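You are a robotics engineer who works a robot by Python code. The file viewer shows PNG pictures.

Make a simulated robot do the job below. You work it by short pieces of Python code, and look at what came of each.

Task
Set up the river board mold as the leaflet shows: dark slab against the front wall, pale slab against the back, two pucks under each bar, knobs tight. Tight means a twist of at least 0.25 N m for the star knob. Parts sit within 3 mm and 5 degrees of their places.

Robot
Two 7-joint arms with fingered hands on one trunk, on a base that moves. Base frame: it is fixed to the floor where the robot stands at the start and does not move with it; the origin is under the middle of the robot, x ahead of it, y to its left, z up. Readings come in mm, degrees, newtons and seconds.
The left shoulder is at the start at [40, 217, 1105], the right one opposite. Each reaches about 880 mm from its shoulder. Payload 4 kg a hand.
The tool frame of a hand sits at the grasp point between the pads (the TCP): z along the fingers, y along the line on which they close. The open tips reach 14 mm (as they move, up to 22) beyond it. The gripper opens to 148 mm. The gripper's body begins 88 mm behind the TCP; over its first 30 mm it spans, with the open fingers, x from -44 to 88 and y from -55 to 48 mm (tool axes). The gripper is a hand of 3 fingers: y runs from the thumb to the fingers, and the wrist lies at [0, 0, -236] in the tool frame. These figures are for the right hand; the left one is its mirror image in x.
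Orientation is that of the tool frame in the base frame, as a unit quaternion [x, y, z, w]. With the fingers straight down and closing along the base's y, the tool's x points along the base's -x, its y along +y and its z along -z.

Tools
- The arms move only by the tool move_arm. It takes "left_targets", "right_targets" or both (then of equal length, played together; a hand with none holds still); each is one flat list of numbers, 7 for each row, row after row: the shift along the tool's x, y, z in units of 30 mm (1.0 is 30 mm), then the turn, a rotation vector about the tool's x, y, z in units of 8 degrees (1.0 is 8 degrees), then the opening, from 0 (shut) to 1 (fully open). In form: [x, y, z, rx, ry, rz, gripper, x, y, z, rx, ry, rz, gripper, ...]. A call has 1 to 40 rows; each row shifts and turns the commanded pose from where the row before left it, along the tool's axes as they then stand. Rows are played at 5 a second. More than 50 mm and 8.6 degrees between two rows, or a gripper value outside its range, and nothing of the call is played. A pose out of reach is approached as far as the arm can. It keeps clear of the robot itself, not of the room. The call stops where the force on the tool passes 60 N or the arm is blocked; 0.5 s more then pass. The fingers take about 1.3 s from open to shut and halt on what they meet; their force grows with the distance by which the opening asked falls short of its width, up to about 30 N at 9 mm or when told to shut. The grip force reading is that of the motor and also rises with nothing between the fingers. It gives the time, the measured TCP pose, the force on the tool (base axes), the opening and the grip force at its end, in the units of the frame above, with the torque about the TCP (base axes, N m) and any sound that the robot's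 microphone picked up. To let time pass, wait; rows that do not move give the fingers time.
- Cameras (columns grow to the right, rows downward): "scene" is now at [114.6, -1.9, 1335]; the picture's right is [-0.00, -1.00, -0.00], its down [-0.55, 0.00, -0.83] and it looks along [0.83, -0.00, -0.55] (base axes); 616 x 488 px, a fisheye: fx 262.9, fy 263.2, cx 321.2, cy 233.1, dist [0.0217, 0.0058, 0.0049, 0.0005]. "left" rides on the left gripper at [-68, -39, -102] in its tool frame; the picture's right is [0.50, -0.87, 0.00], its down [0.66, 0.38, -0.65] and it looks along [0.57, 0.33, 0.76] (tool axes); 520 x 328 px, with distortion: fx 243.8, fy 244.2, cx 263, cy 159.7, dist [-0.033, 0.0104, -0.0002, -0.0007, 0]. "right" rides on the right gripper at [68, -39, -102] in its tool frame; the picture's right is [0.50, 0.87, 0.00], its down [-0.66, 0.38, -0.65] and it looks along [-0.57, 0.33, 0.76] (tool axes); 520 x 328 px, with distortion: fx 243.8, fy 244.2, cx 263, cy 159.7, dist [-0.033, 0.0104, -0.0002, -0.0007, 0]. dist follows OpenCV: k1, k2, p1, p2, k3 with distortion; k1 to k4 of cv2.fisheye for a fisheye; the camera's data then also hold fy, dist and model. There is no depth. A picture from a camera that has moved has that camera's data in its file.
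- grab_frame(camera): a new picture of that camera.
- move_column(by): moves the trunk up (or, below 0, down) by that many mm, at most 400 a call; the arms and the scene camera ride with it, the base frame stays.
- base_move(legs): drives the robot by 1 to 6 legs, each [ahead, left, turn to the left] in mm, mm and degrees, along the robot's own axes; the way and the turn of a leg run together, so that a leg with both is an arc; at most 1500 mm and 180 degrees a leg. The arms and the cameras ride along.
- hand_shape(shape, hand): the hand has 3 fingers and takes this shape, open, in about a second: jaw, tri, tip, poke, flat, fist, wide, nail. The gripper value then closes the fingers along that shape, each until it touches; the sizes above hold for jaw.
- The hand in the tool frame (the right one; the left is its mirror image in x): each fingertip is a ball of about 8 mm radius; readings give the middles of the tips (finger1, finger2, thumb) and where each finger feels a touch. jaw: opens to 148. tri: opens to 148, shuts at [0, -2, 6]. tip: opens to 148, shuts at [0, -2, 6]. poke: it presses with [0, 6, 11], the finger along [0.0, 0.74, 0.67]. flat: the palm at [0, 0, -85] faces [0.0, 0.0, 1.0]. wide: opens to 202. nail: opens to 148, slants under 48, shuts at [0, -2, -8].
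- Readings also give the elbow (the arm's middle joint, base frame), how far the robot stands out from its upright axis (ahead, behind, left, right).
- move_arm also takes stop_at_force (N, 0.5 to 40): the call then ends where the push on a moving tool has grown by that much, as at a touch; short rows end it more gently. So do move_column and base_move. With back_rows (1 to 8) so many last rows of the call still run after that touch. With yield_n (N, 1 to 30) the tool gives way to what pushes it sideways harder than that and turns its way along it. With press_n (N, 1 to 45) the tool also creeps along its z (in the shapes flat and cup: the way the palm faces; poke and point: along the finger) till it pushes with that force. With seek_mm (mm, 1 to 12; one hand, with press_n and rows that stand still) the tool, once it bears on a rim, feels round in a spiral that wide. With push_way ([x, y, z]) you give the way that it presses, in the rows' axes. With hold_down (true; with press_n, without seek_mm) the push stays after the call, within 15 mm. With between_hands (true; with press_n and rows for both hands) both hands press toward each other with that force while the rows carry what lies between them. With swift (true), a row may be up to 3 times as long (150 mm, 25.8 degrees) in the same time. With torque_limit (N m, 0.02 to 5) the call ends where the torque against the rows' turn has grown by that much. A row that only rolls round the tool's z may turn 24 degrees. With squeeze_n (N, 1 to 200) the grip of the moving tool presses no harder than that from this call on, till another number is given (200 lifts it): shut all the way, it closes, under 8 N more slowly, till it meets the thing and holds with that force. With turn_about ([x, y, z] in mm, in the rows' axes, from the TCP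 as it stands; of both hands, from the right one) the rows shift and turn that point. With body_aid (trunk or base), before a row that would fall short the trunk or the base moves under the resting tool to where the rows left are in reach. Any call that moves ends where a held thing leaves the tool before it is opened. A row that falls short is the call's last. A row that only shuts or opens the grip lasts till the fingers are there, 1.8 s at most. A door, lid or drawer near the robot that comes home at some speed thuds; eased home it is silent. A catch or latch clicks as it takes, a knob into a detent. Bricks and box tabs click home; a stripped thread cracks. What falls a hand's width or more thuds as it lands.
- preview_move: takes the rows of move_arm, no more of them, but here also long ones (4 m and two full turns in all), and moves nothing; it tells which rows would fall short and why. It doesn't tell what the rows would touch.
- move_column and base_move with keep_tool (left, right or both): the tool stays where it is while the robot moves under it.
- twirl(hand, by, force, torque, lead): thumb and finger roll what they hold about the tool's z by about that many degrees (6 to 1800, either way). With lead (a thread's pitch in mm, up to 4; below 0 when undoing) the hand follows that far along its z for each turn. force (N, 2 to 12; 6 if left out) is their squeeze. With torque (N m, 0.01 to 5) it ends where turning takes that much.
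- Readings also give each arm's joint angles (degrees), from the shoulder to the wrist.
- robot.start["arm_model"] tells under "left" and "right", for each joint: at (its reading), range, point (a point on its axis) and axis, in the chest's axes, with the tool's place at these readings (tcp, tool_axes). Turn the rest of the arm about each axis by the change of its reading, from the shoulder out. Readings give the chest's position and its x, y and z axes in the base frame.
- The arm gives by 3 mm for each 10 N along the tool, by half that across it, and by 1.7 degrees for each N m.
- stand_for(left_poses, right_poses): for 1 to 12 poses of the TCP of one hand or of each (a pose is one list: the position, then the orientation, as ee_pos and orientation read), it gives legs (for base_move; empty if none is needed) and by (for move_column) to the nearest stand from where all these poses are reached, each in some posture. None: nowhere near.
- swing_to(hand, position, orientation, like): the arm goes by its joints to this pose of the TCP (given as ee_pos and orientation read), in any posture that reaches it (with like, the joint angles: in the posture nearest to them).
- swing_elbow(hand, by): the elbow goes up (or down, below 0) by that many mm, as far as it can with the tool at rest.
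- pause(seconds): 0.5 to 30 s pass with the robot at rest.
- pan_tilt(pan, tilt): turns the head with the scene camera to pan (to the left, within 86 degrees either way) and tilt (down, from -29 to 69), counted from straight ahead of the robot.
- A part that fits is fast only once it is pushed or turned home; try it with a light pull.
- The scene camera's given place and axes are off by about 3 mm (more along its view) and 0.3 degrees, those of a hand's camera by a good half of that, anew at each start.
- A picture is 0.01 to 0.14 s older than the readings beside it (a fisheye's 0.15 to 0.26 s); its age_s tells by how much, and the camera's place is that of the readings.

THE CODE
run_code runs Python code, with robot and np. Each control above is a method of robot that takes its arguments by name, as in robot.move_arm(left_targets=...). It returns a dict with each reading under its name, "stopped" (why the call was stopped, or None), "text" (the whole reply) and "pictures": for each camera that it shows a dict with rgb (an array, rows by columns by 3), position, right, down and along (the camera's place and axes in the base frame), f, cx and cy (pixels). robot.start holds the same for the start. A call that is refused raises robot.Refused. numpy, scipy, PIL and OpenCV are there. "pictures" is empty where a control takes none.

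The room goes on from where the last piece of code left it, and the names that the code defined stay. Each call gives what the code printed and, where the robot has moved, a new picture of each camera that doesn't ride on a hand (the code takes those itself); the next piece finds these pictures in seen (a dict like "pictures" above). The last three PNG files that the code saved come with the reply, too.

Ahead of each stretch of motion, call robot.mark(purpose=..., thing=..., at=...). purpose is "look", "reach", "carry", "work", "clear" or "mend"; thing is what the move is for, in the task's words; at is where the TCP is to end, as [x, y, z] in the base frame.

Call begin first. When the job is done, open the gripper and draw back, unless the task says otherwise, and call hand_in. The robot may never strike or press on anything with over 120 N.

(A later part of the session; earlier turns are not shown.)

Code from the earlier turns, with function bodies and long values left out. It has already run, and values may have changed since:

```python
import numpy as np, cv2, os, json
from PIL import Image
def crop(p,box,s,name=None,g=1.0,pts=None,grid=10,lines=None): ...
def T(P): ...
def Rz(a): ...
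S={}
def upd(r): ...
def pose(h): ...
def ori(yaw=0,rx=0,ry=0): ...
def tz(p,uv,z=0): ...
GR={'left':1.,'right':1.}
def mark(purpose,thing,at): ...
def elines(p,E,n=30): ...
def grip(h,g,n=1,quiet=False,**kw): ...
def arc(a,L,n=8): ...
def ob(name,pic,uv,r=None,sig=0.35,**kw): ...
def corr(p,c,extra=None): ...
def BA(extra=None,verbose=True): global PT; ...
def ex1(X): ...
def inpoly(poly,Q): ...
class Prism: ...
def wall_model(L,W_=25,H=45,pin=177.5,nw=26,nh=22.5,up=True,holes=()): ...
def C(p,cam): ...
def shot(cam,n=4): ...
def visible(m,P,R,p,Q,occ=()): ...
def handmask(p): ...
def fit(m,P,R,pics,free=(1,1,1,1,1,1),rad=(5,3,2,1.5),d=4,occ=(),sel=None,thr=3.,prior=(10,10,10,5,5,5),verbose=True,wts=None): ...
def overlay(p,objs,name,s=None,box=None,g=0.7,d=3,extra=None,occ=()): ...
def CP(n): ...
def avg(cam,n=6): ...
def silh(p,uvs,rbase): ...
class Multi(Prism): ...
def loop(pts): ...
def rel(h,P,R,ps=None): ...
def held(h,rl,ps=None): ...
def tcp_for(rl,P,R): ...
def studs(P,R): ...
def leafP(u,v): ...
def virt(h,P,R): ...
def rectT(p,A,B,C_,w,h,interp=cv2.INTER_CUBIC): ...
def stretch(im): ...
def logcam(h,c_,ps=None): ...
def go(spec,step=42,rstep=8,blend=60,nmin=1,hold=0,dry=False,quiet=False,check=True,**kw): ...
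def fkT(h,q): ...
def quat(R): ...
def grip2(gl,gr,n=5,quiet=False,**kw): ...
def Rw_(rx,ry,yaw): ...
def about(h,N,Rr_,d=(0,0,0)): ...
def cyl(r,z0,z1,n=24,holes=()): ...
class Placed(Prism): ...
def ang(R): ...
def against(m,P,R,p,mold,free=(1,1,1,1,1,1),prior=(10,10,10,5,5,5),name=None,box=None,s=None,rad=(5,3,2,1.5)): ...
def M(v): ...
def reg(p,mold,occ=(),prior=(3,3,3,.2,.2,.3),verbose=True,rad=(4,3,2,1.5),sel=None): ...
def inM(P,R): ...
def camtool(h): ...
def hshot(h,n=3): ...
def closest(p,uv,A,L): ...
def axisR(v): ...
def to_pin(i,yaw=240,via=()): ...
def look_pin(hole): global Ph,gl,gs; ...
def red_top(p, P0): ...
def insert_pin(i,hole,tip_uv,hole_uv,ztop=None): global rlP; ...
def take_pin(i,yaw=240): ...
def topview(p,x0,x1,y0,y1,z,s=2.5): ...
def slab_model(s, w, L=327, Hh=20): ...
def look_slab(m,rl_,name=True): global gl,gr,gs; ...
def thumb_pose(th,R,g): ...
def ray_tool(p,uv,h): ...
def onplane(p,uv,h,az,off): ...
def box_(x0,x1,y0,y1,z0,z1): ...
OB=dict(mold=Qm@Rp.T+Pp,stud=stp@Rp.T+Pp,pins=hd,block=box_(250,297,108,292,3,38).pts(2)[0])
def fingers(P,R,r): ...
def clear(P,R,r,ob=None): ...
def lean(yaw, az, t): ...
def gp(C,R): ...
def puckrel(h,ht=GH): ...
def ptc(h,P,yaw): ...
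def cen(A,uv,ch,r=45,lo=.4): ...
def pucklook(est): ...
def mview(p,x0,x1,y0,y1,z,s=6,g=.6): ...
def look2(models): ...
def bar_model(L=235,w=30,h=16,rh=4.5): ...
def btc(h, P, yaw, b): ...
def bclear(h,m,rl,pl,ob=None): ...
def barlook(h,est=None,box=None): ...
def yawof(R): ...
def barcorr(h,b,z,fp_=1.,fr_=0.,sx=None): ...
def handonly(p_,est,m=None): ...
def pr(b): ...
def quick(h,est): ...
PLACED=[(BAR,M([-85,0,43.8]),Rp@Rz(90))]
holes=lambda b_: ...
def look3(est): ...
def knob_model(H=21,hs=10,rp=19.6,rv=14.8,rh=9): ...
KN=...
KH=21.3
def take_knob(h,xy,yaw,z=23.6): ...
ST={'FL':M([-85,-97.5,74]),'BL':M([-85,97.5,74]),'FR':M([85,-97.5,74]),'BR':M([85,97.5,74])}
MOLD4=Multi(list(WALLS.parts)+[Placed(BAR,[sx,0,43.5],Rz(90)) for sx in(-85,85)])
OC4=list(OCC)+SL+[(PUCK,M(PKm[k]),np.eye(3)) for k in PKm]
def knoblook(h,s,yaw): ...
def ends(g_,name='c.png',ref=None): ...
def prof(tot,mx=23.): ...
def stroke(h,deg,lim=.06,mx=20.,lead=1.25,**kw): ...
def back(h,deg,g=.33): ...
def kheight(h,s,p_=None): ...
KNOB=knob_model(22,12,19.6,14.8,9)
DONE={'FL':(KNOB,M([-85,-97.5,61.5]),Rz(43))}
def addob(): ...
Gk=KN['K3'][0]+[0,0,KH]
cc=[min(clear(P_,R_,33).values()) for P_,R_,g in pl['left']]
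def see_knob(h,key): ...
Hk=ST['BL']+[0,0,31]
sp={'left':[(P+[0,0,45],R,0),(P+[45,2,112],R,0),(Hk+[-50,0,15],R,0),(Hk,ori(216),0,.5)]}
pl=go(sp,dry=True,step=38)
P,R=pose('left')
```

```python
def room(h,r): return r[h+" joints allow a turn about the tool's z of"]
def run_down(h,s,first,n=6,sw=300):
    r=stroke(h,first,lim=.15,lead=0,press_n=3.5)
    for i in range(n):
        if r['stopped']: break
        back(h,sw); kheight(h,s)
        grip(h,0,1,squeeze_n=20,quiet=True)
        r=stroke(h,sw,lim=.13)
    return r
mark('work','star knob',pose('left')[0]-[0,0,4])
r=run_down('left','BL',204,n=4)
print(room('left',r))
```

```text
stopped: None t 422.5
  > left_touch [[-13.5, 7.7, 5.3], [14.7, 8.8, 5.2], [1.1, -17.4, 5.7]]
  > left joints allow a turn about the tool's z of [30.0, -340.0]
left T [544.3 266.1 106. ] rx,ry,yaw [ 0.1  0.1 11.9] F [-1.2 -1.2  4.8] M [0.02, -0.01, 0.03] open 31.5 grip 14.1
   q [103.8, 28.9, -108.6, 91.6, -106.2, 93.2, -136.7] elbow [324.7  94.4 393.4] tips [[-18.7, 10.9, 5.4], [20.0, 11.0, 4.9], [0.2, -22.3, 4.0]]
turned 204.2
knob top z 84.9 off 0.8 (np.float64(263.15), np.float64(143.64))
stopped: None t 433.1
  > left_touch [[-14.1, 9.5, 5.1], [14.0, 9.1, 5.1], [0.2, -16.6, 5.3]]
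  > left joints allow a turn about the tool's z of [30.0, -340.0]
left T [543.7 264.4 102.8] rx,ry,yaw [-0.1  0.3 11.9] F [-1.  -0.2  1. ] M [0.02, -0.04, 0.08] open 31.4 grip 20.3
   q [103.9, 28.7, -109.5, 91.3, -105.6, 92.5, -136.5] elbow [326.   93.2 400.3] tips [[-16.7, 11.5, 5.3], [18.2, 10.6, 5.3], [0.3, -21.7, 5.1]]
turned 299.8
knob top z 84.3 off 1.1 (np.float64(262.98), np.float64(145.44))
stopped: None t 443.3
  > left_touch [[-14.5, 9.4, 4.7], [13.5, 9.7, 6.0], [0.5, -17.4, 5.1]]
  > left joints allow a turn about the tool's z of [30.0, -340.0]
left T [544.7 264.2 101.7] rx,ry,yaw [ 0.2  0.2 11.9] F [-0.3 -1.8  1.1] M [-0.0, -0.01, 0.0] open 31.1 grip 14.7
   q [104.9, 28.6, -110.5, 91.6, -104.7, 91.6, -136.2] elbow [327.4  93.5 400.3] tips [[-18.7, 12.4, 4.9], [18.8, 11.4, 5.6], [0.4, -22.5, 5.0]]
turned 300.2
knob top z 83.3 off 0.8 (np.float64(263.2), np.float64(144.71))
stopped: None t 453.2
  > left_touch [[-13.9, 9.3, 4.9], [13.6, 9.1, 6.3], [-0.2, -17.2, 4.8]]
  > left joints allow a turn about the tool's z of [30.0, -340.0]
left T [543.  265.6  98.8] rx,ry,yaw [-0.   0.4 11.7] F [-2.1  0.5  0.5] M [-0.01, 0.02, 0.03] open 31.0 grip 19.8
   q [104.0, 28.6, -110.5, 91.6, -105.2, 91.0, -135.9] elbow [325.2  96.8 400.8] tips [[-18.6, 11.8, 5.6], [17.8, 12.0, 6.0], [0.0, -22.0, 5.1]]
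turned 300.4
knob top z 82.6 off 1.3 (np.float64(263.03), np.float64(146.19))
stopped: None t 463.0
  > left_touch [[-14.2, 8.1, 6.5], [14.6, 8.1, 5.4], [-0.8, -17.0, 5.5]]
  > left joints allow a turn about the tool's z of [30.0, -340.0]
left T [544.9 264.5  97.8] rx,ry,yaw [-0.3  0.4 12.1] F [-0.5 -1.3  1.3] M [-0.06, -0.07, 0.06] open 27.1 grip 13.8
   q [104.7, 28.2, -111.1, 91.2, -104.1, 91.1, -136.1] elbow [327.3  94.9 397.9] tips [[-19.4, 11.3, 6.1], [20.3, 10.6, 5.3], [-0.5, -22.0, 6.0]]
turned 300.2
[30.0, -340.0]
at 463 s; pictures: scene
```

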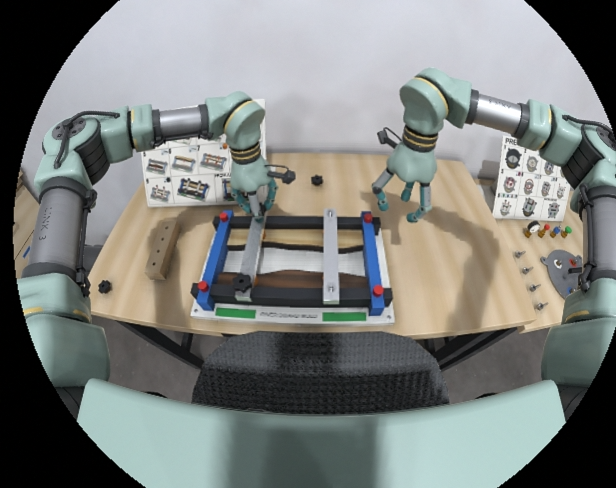

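```python
back('left',300); gh=kheight('left','BL')
overlay(gh,PLACED,'a.png',box=(120,0,420,250),s=4)
grip('left',0,1,squeeze_n=20,quiet=True); print(S['left_moment'])
r=stroke('left',300,lim=.13,mx=14)
if r['stopped'] and room('left',r)[0]>=60:
    r=stroke('left',60,lim=.38-max(0.03,r['left_moment'][2]),mx=5)
```

```text
knob top z 81.55 off 1.2 (np.float64(262.73), np.float64(148.41))
[0.03, -0.03, -0.02]
stopped: stopped in row 12 (left hand): the torque grew by the amount asked; the commanded pose is now the measured one t 472.4
  > left_touch [[-15.0, 8.1, 5.6], [14.3, 9.0, 6.3], [0.2, -17.3, 5.2]]
  > left joints allow a turn about the tool's z of [210.0, -160.0]
  > stopped in row 12 (left hand) the torque grew by the amount asked; the commanded pose is now the measured one
left T [544.2 265.8  97.7] rx,ry,yaw [  -0.4    0.  -172.2] F [ 0.9 -0.1 -0.4] M [0.04, -0.01, -0.06] open 29.2 grip 20.1
   q [94.7, 30.7, -95.1, 91.5, -119.3, 105.5, 34.8] elbow [315.8  96.1 349.4] tips [[-19.6, 9.4, 6.1], [18.1, 11.7, 6.0], [0.0, -22.0, 4.6]]
turned 124.1
stopped: stopped in row 6 (left hand): the torque grew by the amount asked; the commanded pose is now the measured one t 474.3
  > left_touch [[-13.3, 8.5, 4.3], [16.9, 8.3, 5.8], [0.7, -17.7, 4.6]]
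  > left joints allow a turn about the tool's z of [190.0, -180.0]
  > stopped in row 6 (left hand) the torque grew by the amount asked; the commanded pose is now the measured one
left T [542.  266.2  97.7] rx,ry,yaw [ -0.3  -0.1 169.3] F [-0.1  2.4 -0.4] M [0.05, -0.04, 0.31] open 29.1 grip 20.0
   q [96.1, 30.6, -97.3, 91.5, -117.2, 103.5, 17.2] elbow [317.1  98.8 354.4] tips [[-15.9, 11.7, 4.9], [20.9, 9.6, 5.8], [0.0, -22.0, 4.6]]
turned 18.5
at 474 s; pictures: scene, a.png
```

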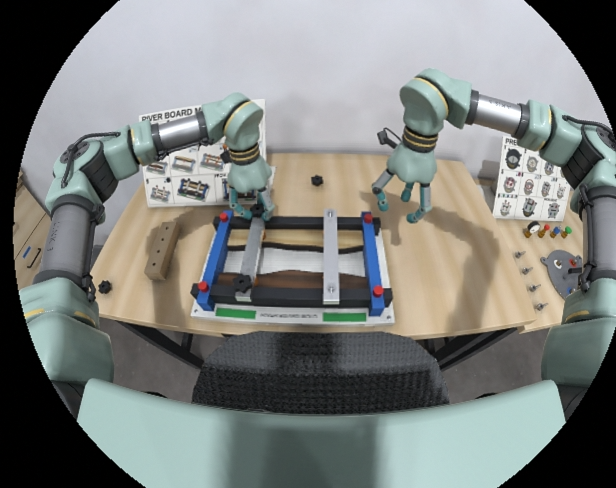

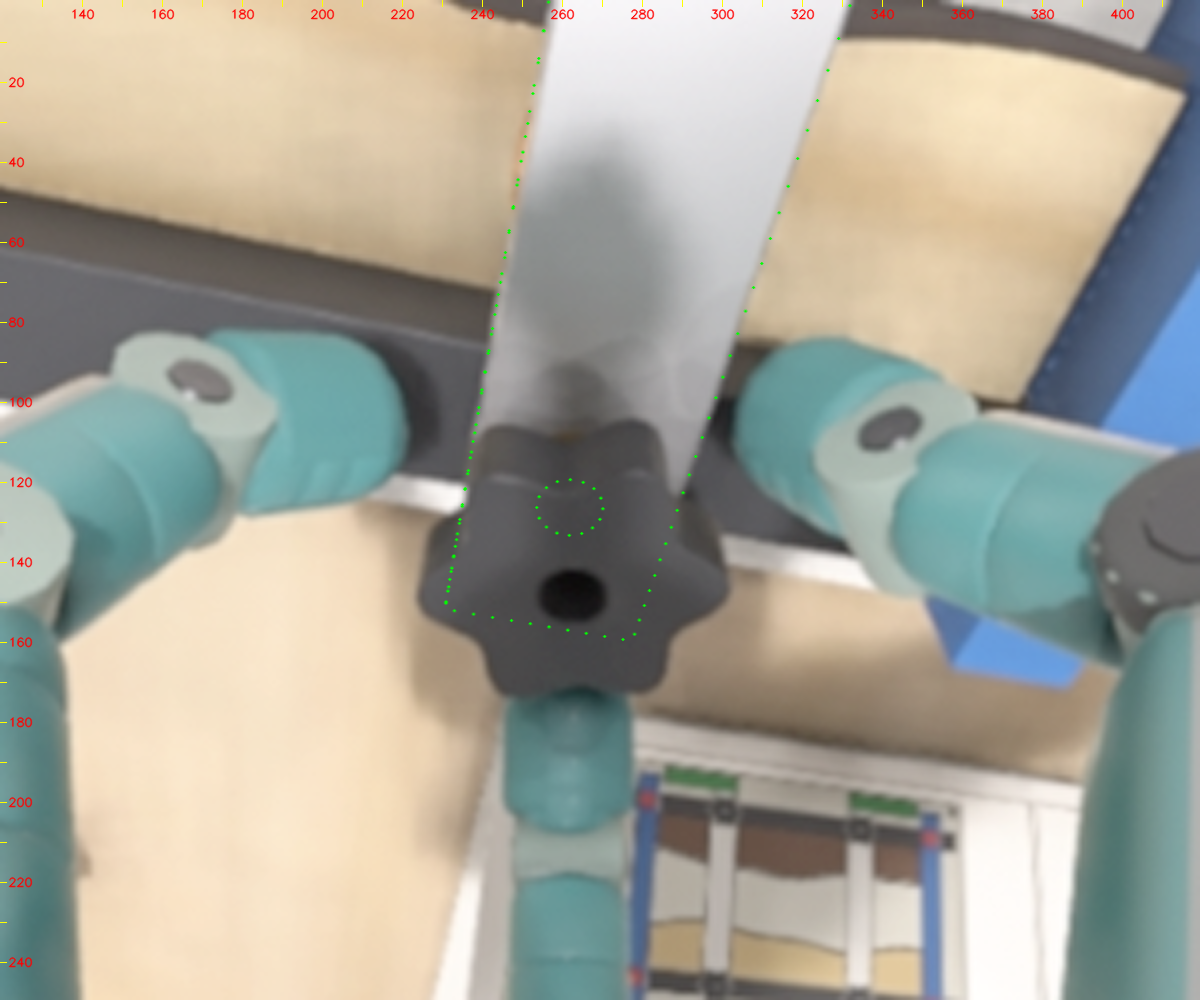

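```python
p_a=hshot('left')
r=stroke('left',24,lim=.08,mx=3)
p_b=hshot('left')
Image.fromarray(np.hstack([crop(p_,(200,80,330,200),5,g=.7) for p_ in(p_a,p_b)])).save('a.png')
```

```text
stopped: stopped in row 3 (left hand): the torque grew by the amount asked; the commanded pose is now the measured one t 475.2
  > left_touch [[-14.8, 9.4, 5.0], [15.4, 9.5, 5.6], [1.4, -16.6, 5.0]]
  > left joints allow a turn about the tool's z of [190.0, -180.0]
  > stopped in row 3 (left hand) the torque grew by the amount asked; the commanded pose is now the measured one
left T [542.4 266.3  97.6] rx,ry,yaw [ -0.4  -0.2 168.5] F [ 0.3 -0.3 -0.2] M [-0.01, -0.02, 0.34] open 29.2 grip 20.4
   q [96.1, 30.5, -97.5, 91.2, -116.9, 103.2, 16.0] elbow [317.1  98.8 354.4] tips [[-16.7, 12.5, 4.9], [19.7, 10.1, 5.8], [0.0, -22.0, 4.6]]
turned 0.8
at 475 s; pictures: scene, a.png
```

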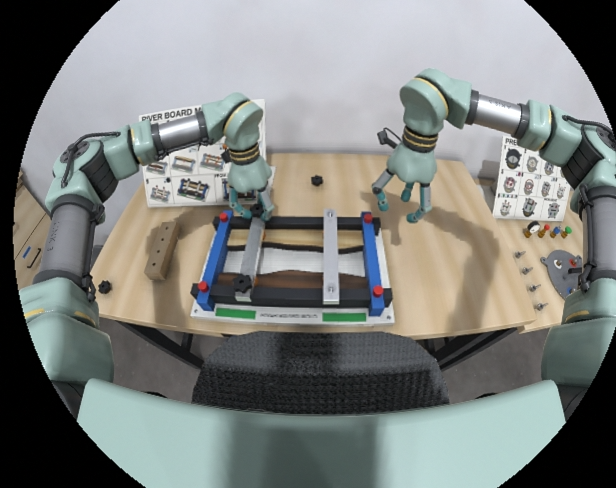

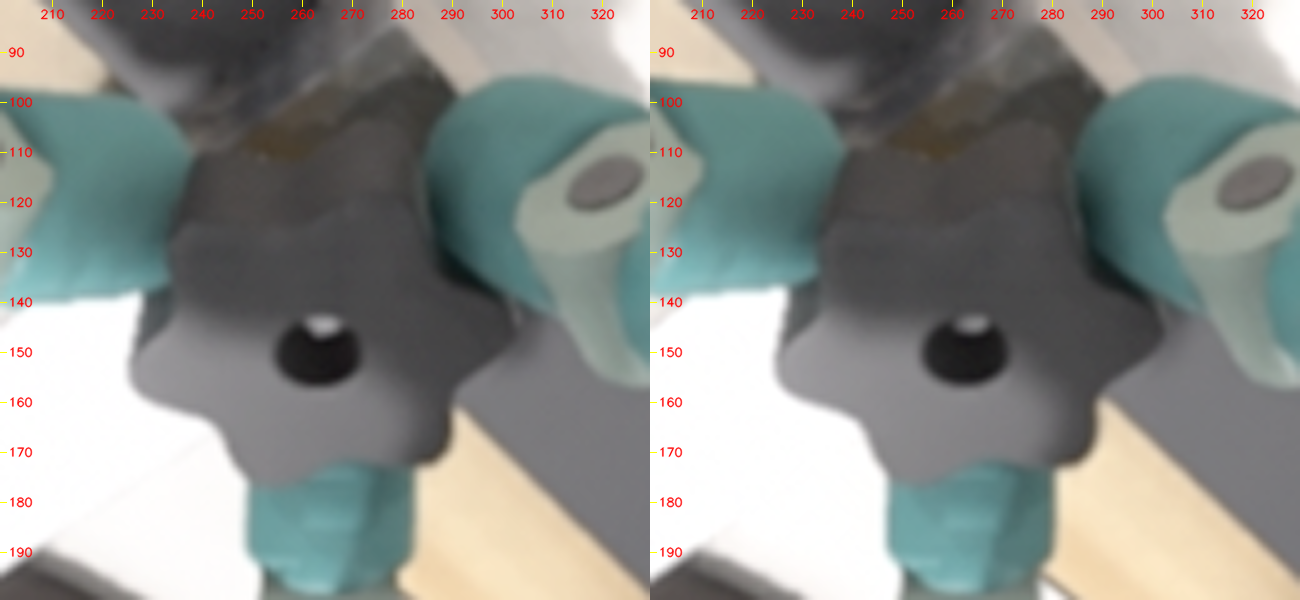

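```python
DONE['BL']=(KNOB,M([-85,97.5,61.5]),Rz(55)); addob()
Gk=KN['K2'][0]+[0,0,KH]
mark('clear','star knob',pose('left')[0]+[0,0,48])
grip('left',.34,1,quiet=True)
P,R=pose('left')
sp={'left':[(P+[0,0,46],R,.34,.7),(P+[-60,-28,54],ori(172),.34),(Gk+[70,30,95],ori(180),.34),(Gk+[0,0,36],ori(180),.34)]}
pl=go(sp,dry=True,step=40); cc=[min(clear(P_,R_,33).values()) for P_,R_,g in pl['left']]; print(cc,clear(Gk,ori(180),33))
mark('reach','star knob',Gk)
go(sp,step=40)
k=see_knob('left','K2')
c40=shot('scene',6); gs=reg(c40,MOLD4,OC4+list(DONE.values()))
for s in DONE:
    f=fit(KNOB,DONE[s][1],DONE[s][2],[gs],free=(0,0,1,0,0,1),d=1.5,prior=(10,10,10,5,5,20)); print(s,inM(*f)); DONE[s]=(KNOB,DONE[s][1],f[1])
overlay(gs,list(DONE.values())+PLACED,'b.png',box=(200,190,360,315),s=7,occ=list(DONE.values()))
crop(c40,(150,310,480,420),3,'c.png',.6)
print(T(c40['position']),tz(gs,[(200,326),(400,334),(450,331)],2.5))
```

```text
15 rows: every row is in reach
left fingertips at the last pose, as now bent (base frame): [[743.0, -389.0, 911.0], [795.0, -416.0, 911.0], [793.0, -359.0, 911.0]]
[2.8, 21.3, 34.1, 55.6, 69.9, 67.1, 76.8, 82.6, 78.8, 75.1, 71.5, 74.9, 86.6, 104.7, 115.1] {'mold': 236.7, 'stud': 364.7, 'pins': 243.1, 'block': 106.0, 'pucks': 357.4, 'leaf': 251.0, 'bar1': 352.4, 'bar2': 522.4, 'knobs': 349.6}
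stopped: None t 480.4
  > left joints allow a turn about the tool's z of [140.0, -190.0]
left T [114.7  64.5  60.2] rx,ry,yaw [   0.2    0.1 -179.7] F [0.1 0.3 0.7] M [-0.03, -0.01, 0.03] open 50.9 grip 0.1
   q [102.4, 92.7, -106.6, 99.6, -123.7, 103.2, -25.0] elbow [ 110.5 -219.6  319.3] tips [[-28.5, 17.5, 5.1], [29.6, 16.3, 5.7], [-0.1, -32.6, 5.4]]
fit [113.6  69.2   3. ] rx,ry,yaw [0.0, 0.0, 2.74] n [110] med 0.21 sd [0.07, 0.08, 0.0, 0.0, 0.0, 0.41]
fit [628.5 167.2  20.2] rx,ry,yaw [0.39, 0.26, -0.11] n [1400] med 0.22 sd [0.07, 0.16, 0.2, 0.09, 0.07, 0.04]
fit [542.6  69.6  81.7] rx,ry,yaw [0.0, 0.0, 48.45] n [109] med 0.16 sd [0.0, 0.0, 0.39, 0.0, 0.0, 1.19]
FL (array([-85. , -97.5,  61.5]), array([ 0. ,  0. , 48.7]))
fit [543.4 264.6  79.5] rx,ry,yaw [0.0, 0.0, 57.25] n [114] med 0.23 sd [0.0, 0.0, 0.34, 0.0, 0.0, 1.91]
BL (array([-85. ,  97.5,  59.3]), array([ 0. ,  0. , 57.5]))
[ 692.4 -168.1  530.7] [[428.    4.2   2.5]
 [860.7  -2.1   2.5]
 [979.5  -5.2   2.5]]
at 480 s; pictures: scene, a.png, b.png, c.png
```

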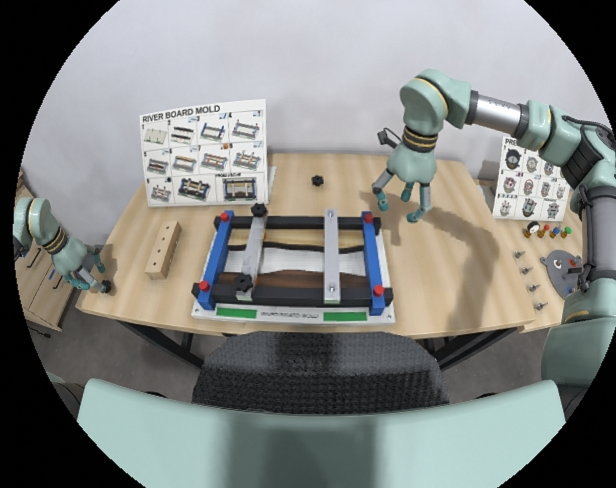

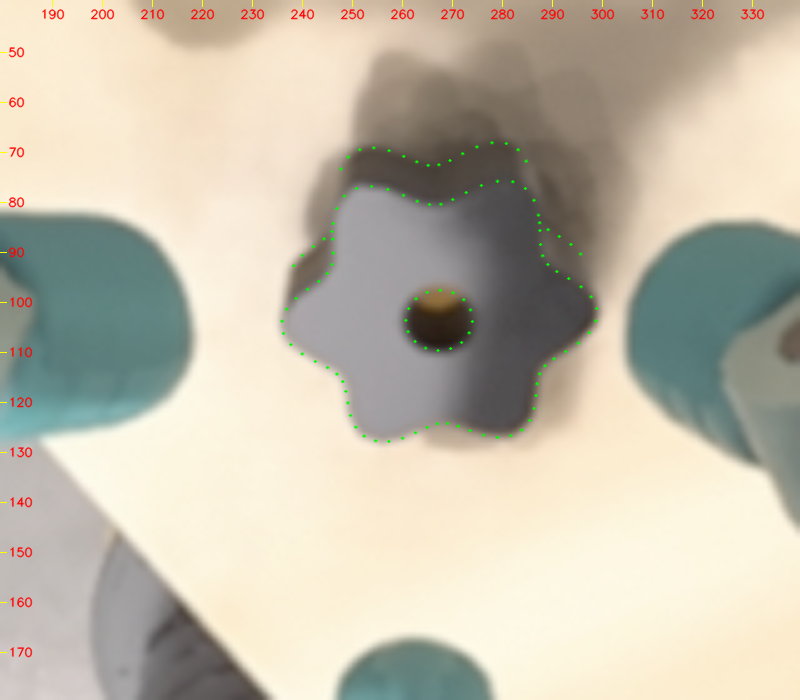

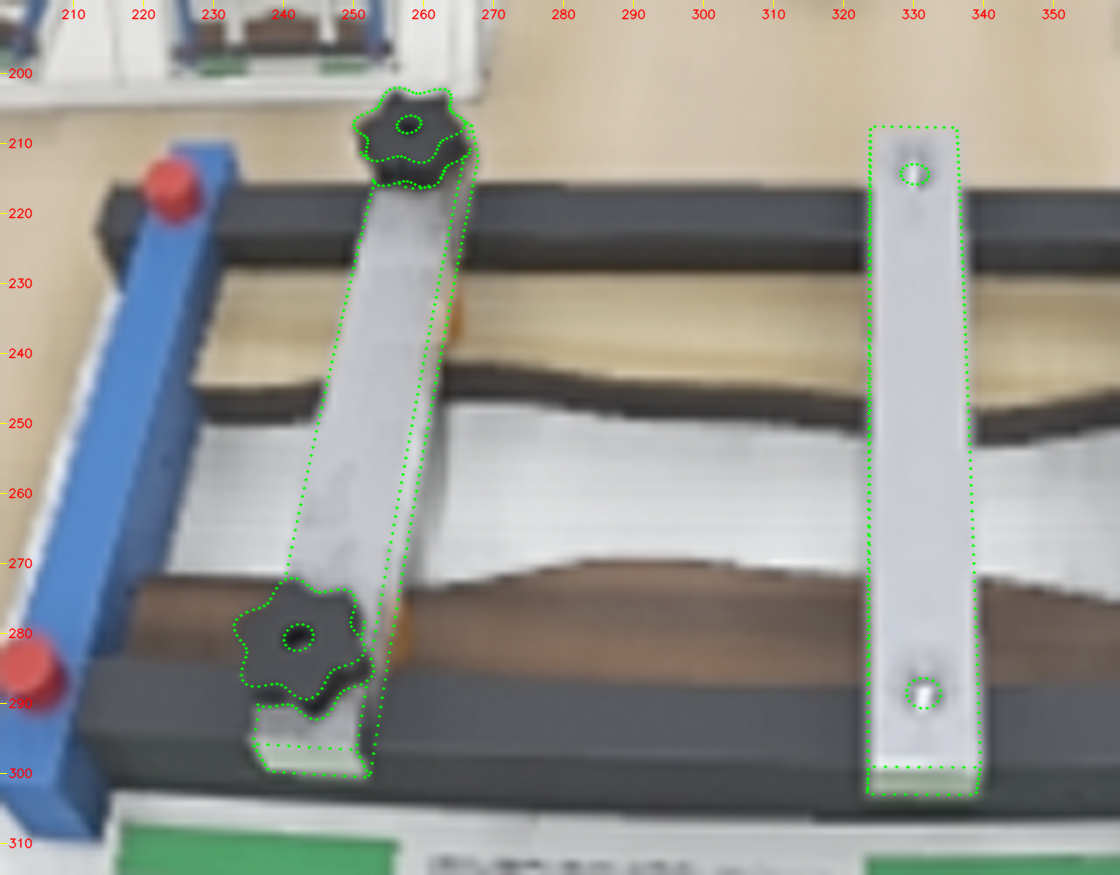

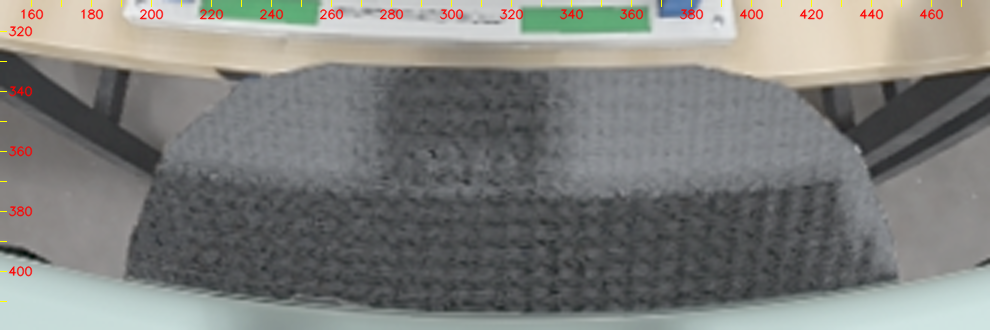

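```python
RK=take_knob('left',(113.9,68.6),182.7,z=23.4)
assert 26<S['left_opening']<34 and len(S['left_touch'])==3
P,R=pose('left'); Hk=ST['FR']+[0,0,31]
sp={'left':[(P+[0,0,45],R,0),(P+[60,8,122],R,0),(np.array([520,100,152]),R,0),(Hk+[-45,5,18],R,0),(Hk,ori(182.7),0,.5)]}
pl=go(sp,dry=True,step=42); print([min(clear(P_,R_,23).values()) for P_,R_,g in pl['left']])
KB=cyl(20,0,22); print(bclear('left',KB,(np.array([0,0,21.]),np.diag([1.,-1,-1])),pl))
mark('carry','star knob',Hk-[0,0,20])
go(sp,step=42)
OC4=OC4+list(DONE.values())
k,gh,gs=knoblook('left','FR',182.7)
```

```text
stopped: None t 484.0
  > left_mean force [-0.01, -0.06, -0.03]
  > left_touch [[-13.9, 8.3, 5.2], [16.1, 8.8, 5.0], [0.3, -15.7, 4.1]]
  > right_mean force [0.01, -0.05, 0.18]
  > left joints allow a turn about the tool's z of [150.0, -190.0]
left T [113.7  71.2  22.7] rx,ry,yaw [  -0.    -0.3 -177.5] F [ 0.2  0.3 -0.8] M [0.07, -0.02, -0.01] open 31.3 grip 14.3
   q [98.0, 90.5, -109.8, 97.0, -119.4, 93.5, -19.1] elbow [ 113.  -205.5  319.9] tips [[-19.4, 11.4, 5.3], [19.8, 10.8, 4.8], [0.7, -20.5, 5.1]]
fit [113.3  71.2   4.2] rx,ry,yaw [0.38, 0.5, -177.15] n [60] med 0.09 sd [0.58, 0.37, 0.49, 0.76, 0.82, 0.54]
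in hand [-0.5  0.1 18.5] [0.7 0.5] tips centre (array([0.1, 1.4]), np.float64(21.883215975640454))
19 rows: every row is in reach
left fingertips at the last pose, as now bent (base frame): [[1280.0, -678.0, 976.0], [1315.0, -695.0, 976.0], [1311.0, -657.0, 976.0]]
[111.0, 115.4, 109.3, 105.8, 99.3, 94.5, 95.4, 89.5, 74.4, 74.0, 50.5, 33.8, 32.4, 30.5, 47.1, 37.7, 24.9, 18.9, 20.3]
[125, 117, 105, 97, 90, 88, 88, 86, 68, 67, 51, 28, 25, 24, 47, 35, 18, 12, 17]
stopped: None t 489.0
  > left_touch [[-13.9, 8.0, 5.2], [14.8, 9.2, 4.2], [0.3, -17.3, 4.7]]
  > left joints allow a turn about the tool's z of [250.0, -130.0]
left T [713.5  69.2 123.8] rx,ry,yaw [  -0.3    0.2 -176.9] F [-0.1 -0.7 -1. ] M [-0.01, 0.02, 0.03] open 31.2 grip 14.4
   q [95.8, 10.2, -88.0, 120.3, -118.8, 109.2, 77.8] elbow [442.7 129.8 355.8] tips [[-18.2, 10.9, 5.3], [19.8, 10.8, 4.8], [0.7, -20.5, 5.1]]
fit [627.8 166.8  20.1] rx,ry,yaw [0.24, 0.09, -0.15] n [1133] med 0.21 sd [0.09, 0.16, 0.21, 0.1, 0.08, 0.05]
fit [629.6 166.4  19.3] rx,ry,yaw [0.19, -0.66, -0.17] n [221] med 0.22 sd [0.26, 0.15, 0.53, 0.1, 0.13, 0.07]
fit [713.2  69.9 105. ] rx,ry,yaw [0.0, 0.0, -176.11] n [65, 24] med 0.24 sd [0.26, 0.15, 0.37, 0.0, 0.0, 0.45]
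knob-stud [ 0.6  0.9 10.8] tcp-stud [ 0.9  0.2 29.6]
at 489 s; pictures: scene, a.png, b.png
```

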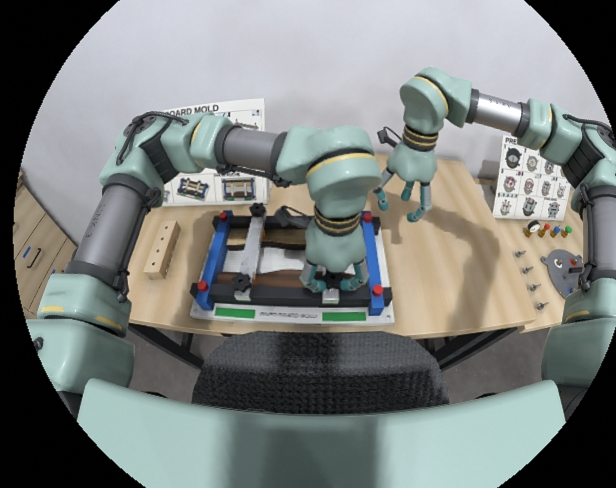

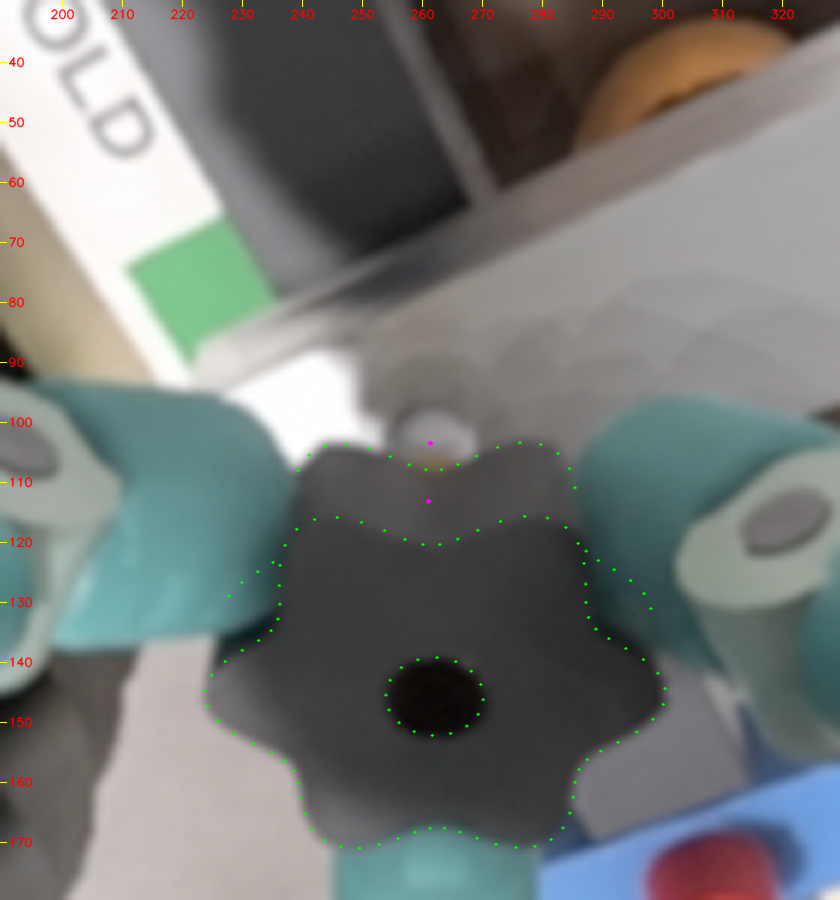

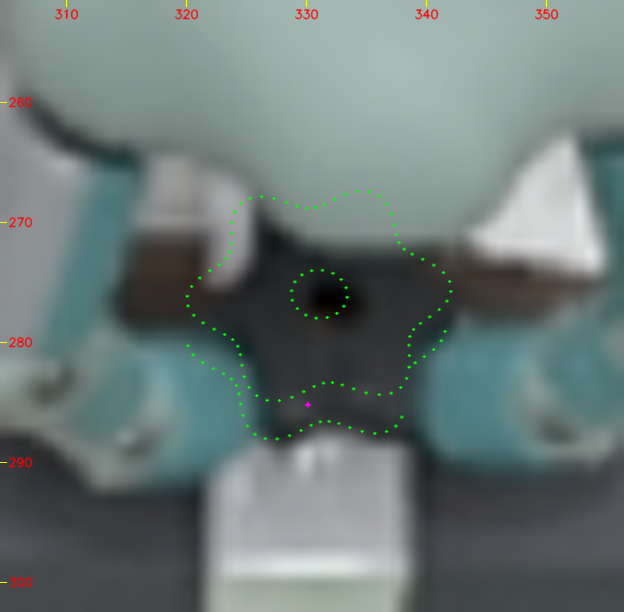

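```python
P,R=pose('left')
r=go({'left':[(P+[-1.2,-.3,-4],R,0,.2),(P+[-1.2,-.3,-21],R,0,.1)]},stop_at_force=3.5,blend=0)
print(pose('left')[0]-P)
k,gh,gs=knoblook('left','FR',182.7)
```

```text
stopped: stopped in row 6 (left hand): the force on the tool changed by as much as was asked; the commanded pose now lies on the row's line, as far along as the tool got t 490.9
  > left_touch [[-13.9, 7.7, 4.8], [14.9, 9.0, 4.7], [0.1, -16.0, 4.8]]
  > left joints allow a turn about the tool's z of [260.0, -120.0]
  > stopped in row 6 (left hand) the force on the tool changed by as much as was asked; the commanded pose now lies on the row's line, as far along as the tool got
left T [712.5  69.8 105.9] rx,ry,yaw [  -0.3    0.2 -177.1] F [-0.2 -0.   0.8] M [-0.0, -0.06, -0.02] open 31.3 grip 14.2
   q [94.0, 10.4, -89.7, 120.6, -120.6, 108.0, 78.4] elbow [439.4 132.2 345.2] tips [[-19.1, 11.0, 4.5], [19.9, 12.4, 4.9], [0.7, -20.5, 5.1]]
[ -0.9   0.6 -17.9]
fit [628.  166.9  20.1] rx,ry,yaw [0.19, 0.08, -0.15] n [1119] med 0.2 sd [0.09, 0.16, 0.2, 0.1, 0.08, 0.05]
fit [630.1 166.9  18.6] rx,ry,yaw [0.15, -0.75, -0.33] n [225] med 0.25 sd [0.24, 0.17, 0.47, 0.1, 0.11, 0.07]
fit [712.3  69.6  87.2] rx,ry,yaw [0.0, 0.0, -177.18] n [60, 22] med 0.13 sd [0.29, 0.16, 0.4, 0.0, 0.0, 0.48]
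knob-stud [-0.3  0.6 -7. ] tcp-stud [-0.1  0.8 11.7]
at 491 s; pictures: scene, a.png, b.png
```

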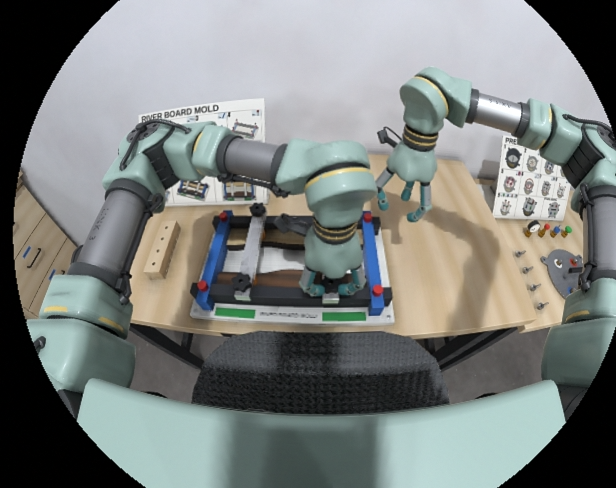

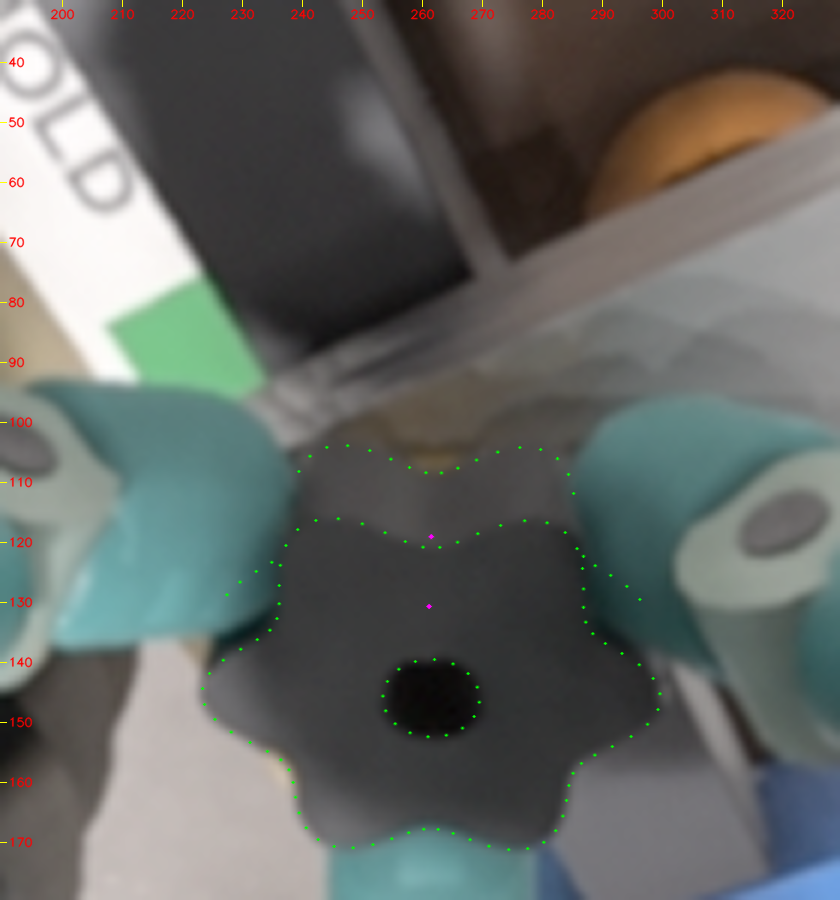

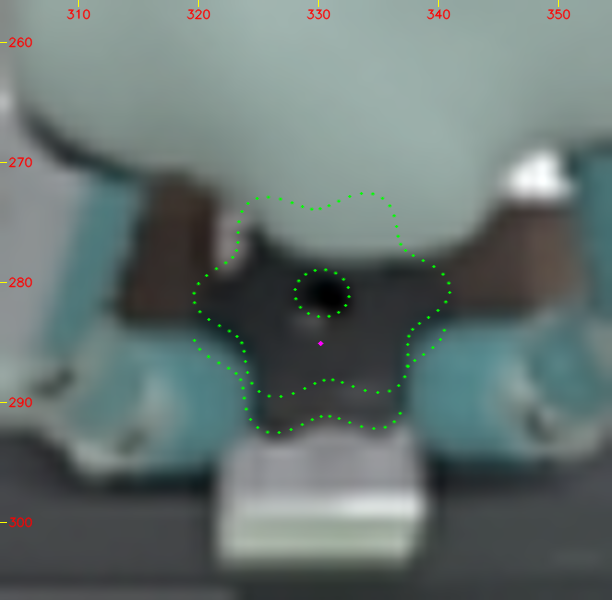

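```python
mark('work','star knob',pose('left')[0]-[0,0,5])
r=stroke('left',228,lim=.15,lead=0,press_n=3.5)
side=reg(hshot('left',6),MOLD4,OC4,prior=(2,2,2,.1,.1,.1))
overlay(side,[DONE['BL']]+PLACED,'a.png',box=(0,0,520,328),s=2,occ=[DONE['BL']])
for i in range(4):
    if r['stopped']: break
    back('left',300); kheight('left','FR')
    grip('left',0,1,squeeze_n=20,quiet=True)
    r=stroke('left',300,lim=.13,lead=1.1)
print(room('left',r))
```

```text
stopped: None t 494.3
  > left_touch [[-14.0, 7.8, 6.2], [15.0, 7.9, 5.0], [-0.6, -16.9, 5.2]]
  > left joints allow a turn about the tool's z of [30.0, -350.0]
left T [714.   69.  106.6] rx,ry,yaw [ -0.1   0.1 -45.2] F [ 3.1 -1.1  2.2] M [0.0, -0.07, 0.02] open 31.0 grip 14.3
   q [111.7, 7.5, -108.3, 120.8, -100.5, 78.6, -140.4] elbow [457.7 111.  447.8] tips [[-19.6, 11.0, 4.7], [20.0, 10.8, 5.3], [0.7, -20.5, 5.1]]
turned 228.2
fit [630.2 167.1  23.3] rx,ry,yaw [0.13, 0.38, -0.32] n [607] med 0.34 sd [0.06, 0.06, 0.1, 0.06, 0.04, 0.03]
knob top z 86.6 off 0.8 (np.float64(260.17), np.float64(147.33))
stopped: None t 505.1
  > left_touch [[-14.6, 7.6, 5.9], [15.9, 9.2, 5.8], [0.3, -16.1, 5.3]]
  > left joints allow a turn about the tool's z of [30.0, -350.0]
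left T [712.1  69.1 103.7] rx,ry,yaw [ -0.2   0.  -45.4] F [ 0.1 -0.5 -0.8] M [-0.03, -0.04, 0.05] open 28.5 grip 20.0
   q [111.7, 7.3, -109.2, 120.9, -100.5, 77.5, -139.9] elbow [460.4 116.9 448.3] tips [[-19.0, 11.0, 6.4], [18.9, 10.6, 5.7], [0.2, -20.4, 5.3]]
turned 300.0
knob top z 85.5 off 0.7 (np.float64(258.96), np.float64(147.7))
stopped: None t 515.0
  > left_touch [[-15.2, 9.5, 5.9], [16.0, 8.5, 5.8], [-0.6, -16.2, 5.7]]
  > left joints allow a turn about the tool's z of [30.0, -350.0]
left T [711.9  68.3 102.7] rx,ry,yaw [ -0.3   0.  -45.1] F [0.5 0.1 0.2] M [-0.01, -0.02, 0.05] open 29.2 grip 14.1
   q [112.2, 7.1, -109.8, 121.0, -100.0, 76.5, -139.5] elbow [459.  111.3 451.2] tips [[-19.3, 11.0, 5.9], [19.8, 10.5, 6.8], [0.1, -20.7, 4.9]]
turned 300.1
knob top z 84.5 off 1.0 (np.float64(259.15), np.float64(149.46))
stopped: None t 524.9
  > left_touch [[-14.9, 8.7, 6.5], [15.0, 9.6, 5.4], [-0.4, -15.9, 5.3]]
  > left joints allow a turn about the tool's z of [30.0, -350.0]
left T [712.4  68.2  99.4] rx,ry,yaw [ -0.1   0.  -45.4] F [ 0.3 -2.4  0. ] M [0.01, -0.05, 0.06] open 28.8 grip 20.1
   q [112.4, 7.0, -110.0, 121.0, -100.0, 76.3, -139.5] elbow [462.3 109.9 451.9] tips [[-18.7, 10.5, 6.2], [19.5, 10.9, 6.4], [0.4, -21.2, 4.7]]
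turned 300.3
knob top z 83.45 off 0.9 (np.float64(260.1), np.float64(149.62))
stopped: None t 535.0
  > left_touch [[-14.9, 7.7, 6.1], [14.5, 9.1, 5.1], [-0.5, -15.8, 4.9]]
  > left joints allow a turn about the tool's z of [30.0, -350.0]
left T [712.9  68.6  97.2] rx,ry,yaw [ -0.5  -0.2 -45.2] F [ 2.7 -0.3 -0.4] M [0.03, -0.03, 0.05] open 27.8 grip 20.3
   q [112.3, 7.1, -110.2, 121.0, -99.6, 75.8, -139.4] elbow [457.6 111.  448.4] tips [[-19.2, 9.5, 5.6], [18.2, 11.0, 6.1], [0.0, -21.1, 5.3]]
turned 300.0
[30.0, -350.0]
at 535 s; pictures: scene, a.png
```

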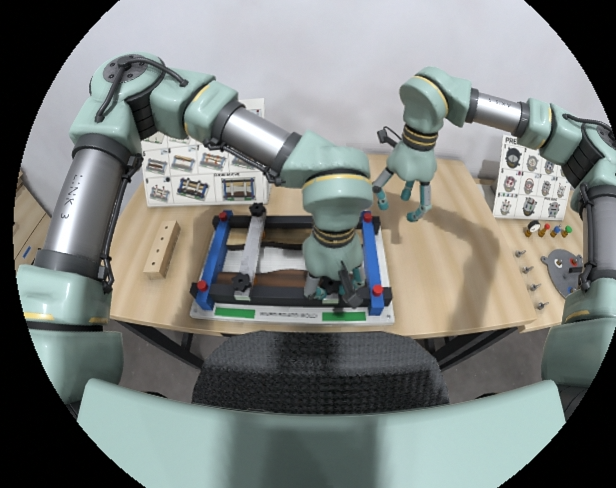

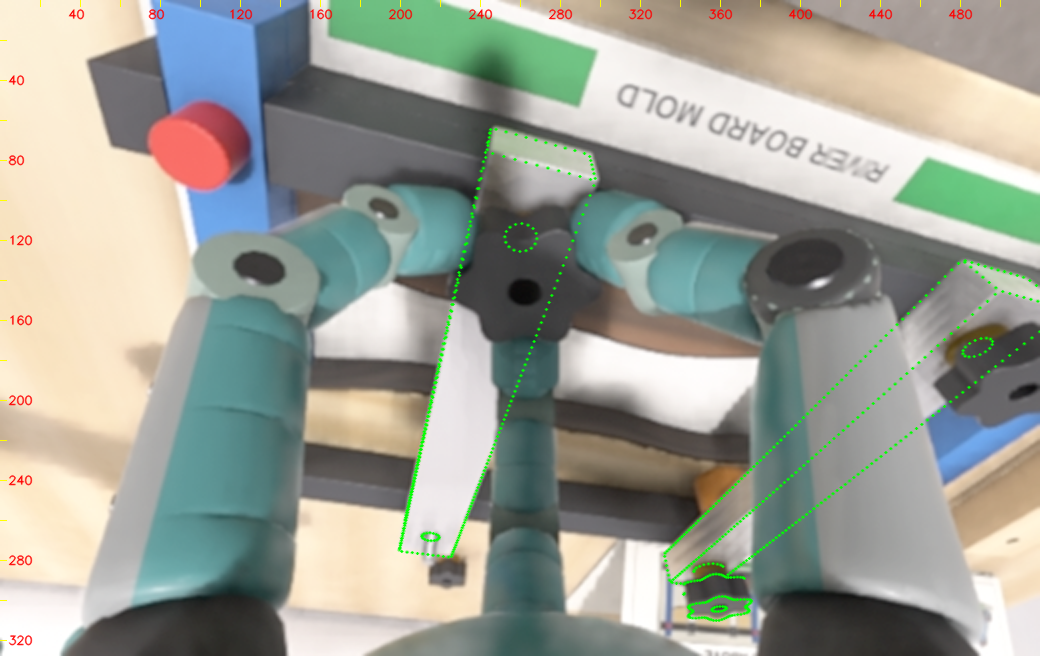

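```python
def back(h,deg,g=.33,up=0):
    rows=[0,0,0,0,0,0,g]; pf=prof(-deg,23.5)
    for a_ in pf: rows+=[0,0,-up*a_/pf.sum()/30,0,0,a_/8,g]
    r=upd(robot.move_arm(**{h+'_targets':rows})); GR[h]=g; return r
def tighten(h,s,up=2.,sw=300):
    back(h,sw,up=up); gh=kheight(h,s)
    grip(h,0,1,squeeze_n=20,quiet=True); print(S[h+'_moment'])
    r=stroke(h,sw,lim=.13,mx=12,lead=1.)
    if r['stopped'] and room(h,r)[0]>=60:
        r=stroke(h,60,lim=.40-min(.2,r[h+'_moment'][2]),mx=4,lead=0)
    return r
r=tighten('left','FR')
Image.fromarray(np.hstack([crop(side,(455,140,520,225),8,g=.6),crop(side,(325,245,390,328),8,g=.6,grid=10)[:680].repeat(1,0) if 0 else cv2.copyMakeBorder(crop(side,(325,245,390,328),8,g=.6),0,16,0,0,0)])).save('a.png')
crop(hshot('left'),(200,80,330,200),5,'b.png',g=.7)
```

```text
knob top z 82.35 off 0.7 (np.float64(260.78), np.float64(145.53))
[-0.03, 0.01, 0.0]
stopped: stopped in row 12 (left hand): the torque grew by the amount asked; the commanded pose is now the measured one t 543.6
  > left_touch [[-14.6, 7.6, 5.2], [14.3, 9.5, 6.0], [0.2, -16.1, 5.3]]
  > left joints allow a turn about the tool's z of [220.0, -160.0]
  > stopped in row 12 (left hand) the torque grew by the amount asked; the commanded pose is now the measured one
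left T [712.9  69.3 100.1] rx,ry,yaw [  0.    0.1 149.2] F [ 2.8 -0.3  0.6] M [0.05, -0.04, 0.0] open 29.2 grip 20.3
   q [99.8, 9.8, -97.2, 120.8, -114.0, 96.5, 49.9] elbow [445.6 131.8 383.5] tips [[-18.4, 9.4, 4.7], [19.2, 12.0, 5.4], [-0.3, -21.2, 5.5]]
turned 105.6
stopped: stopped in row 7 (left hand): the torque grew by the amount asked; the commanded pose is now the measured one t 546.3
  > left_touch [[-14.0, 8.6, 4.8], [16.9, 7.6, 5.7], [0.7, -16.6, 5.7]]
  > left joints allow a turn about the tool's z of [200.0, -180.0]
  > stopped in row 7 (left hand) the torque grew by the amount asked; the commanded pose is now the measured one
left T [712.5  70.6  99.6] rx,ry,yaw [ -0.2   0.  129.1] F [ 0.8  0.3 -0.8] M [-0.02, -0.02, 0.4] open 29.1 grip 20.0
   q [101.5, 9.8, -99.1, 120.7, -111.8, 93.4, 30.2] elbow [446.8 128.2 390.5] tips [[-17.0, 12.1, 4.9], [21.2, 10.2, 5.9], [-0.3, -21.2, 5.5]]
turned 20.2
at 546 s; pictures: scene, a.png, b.png
```

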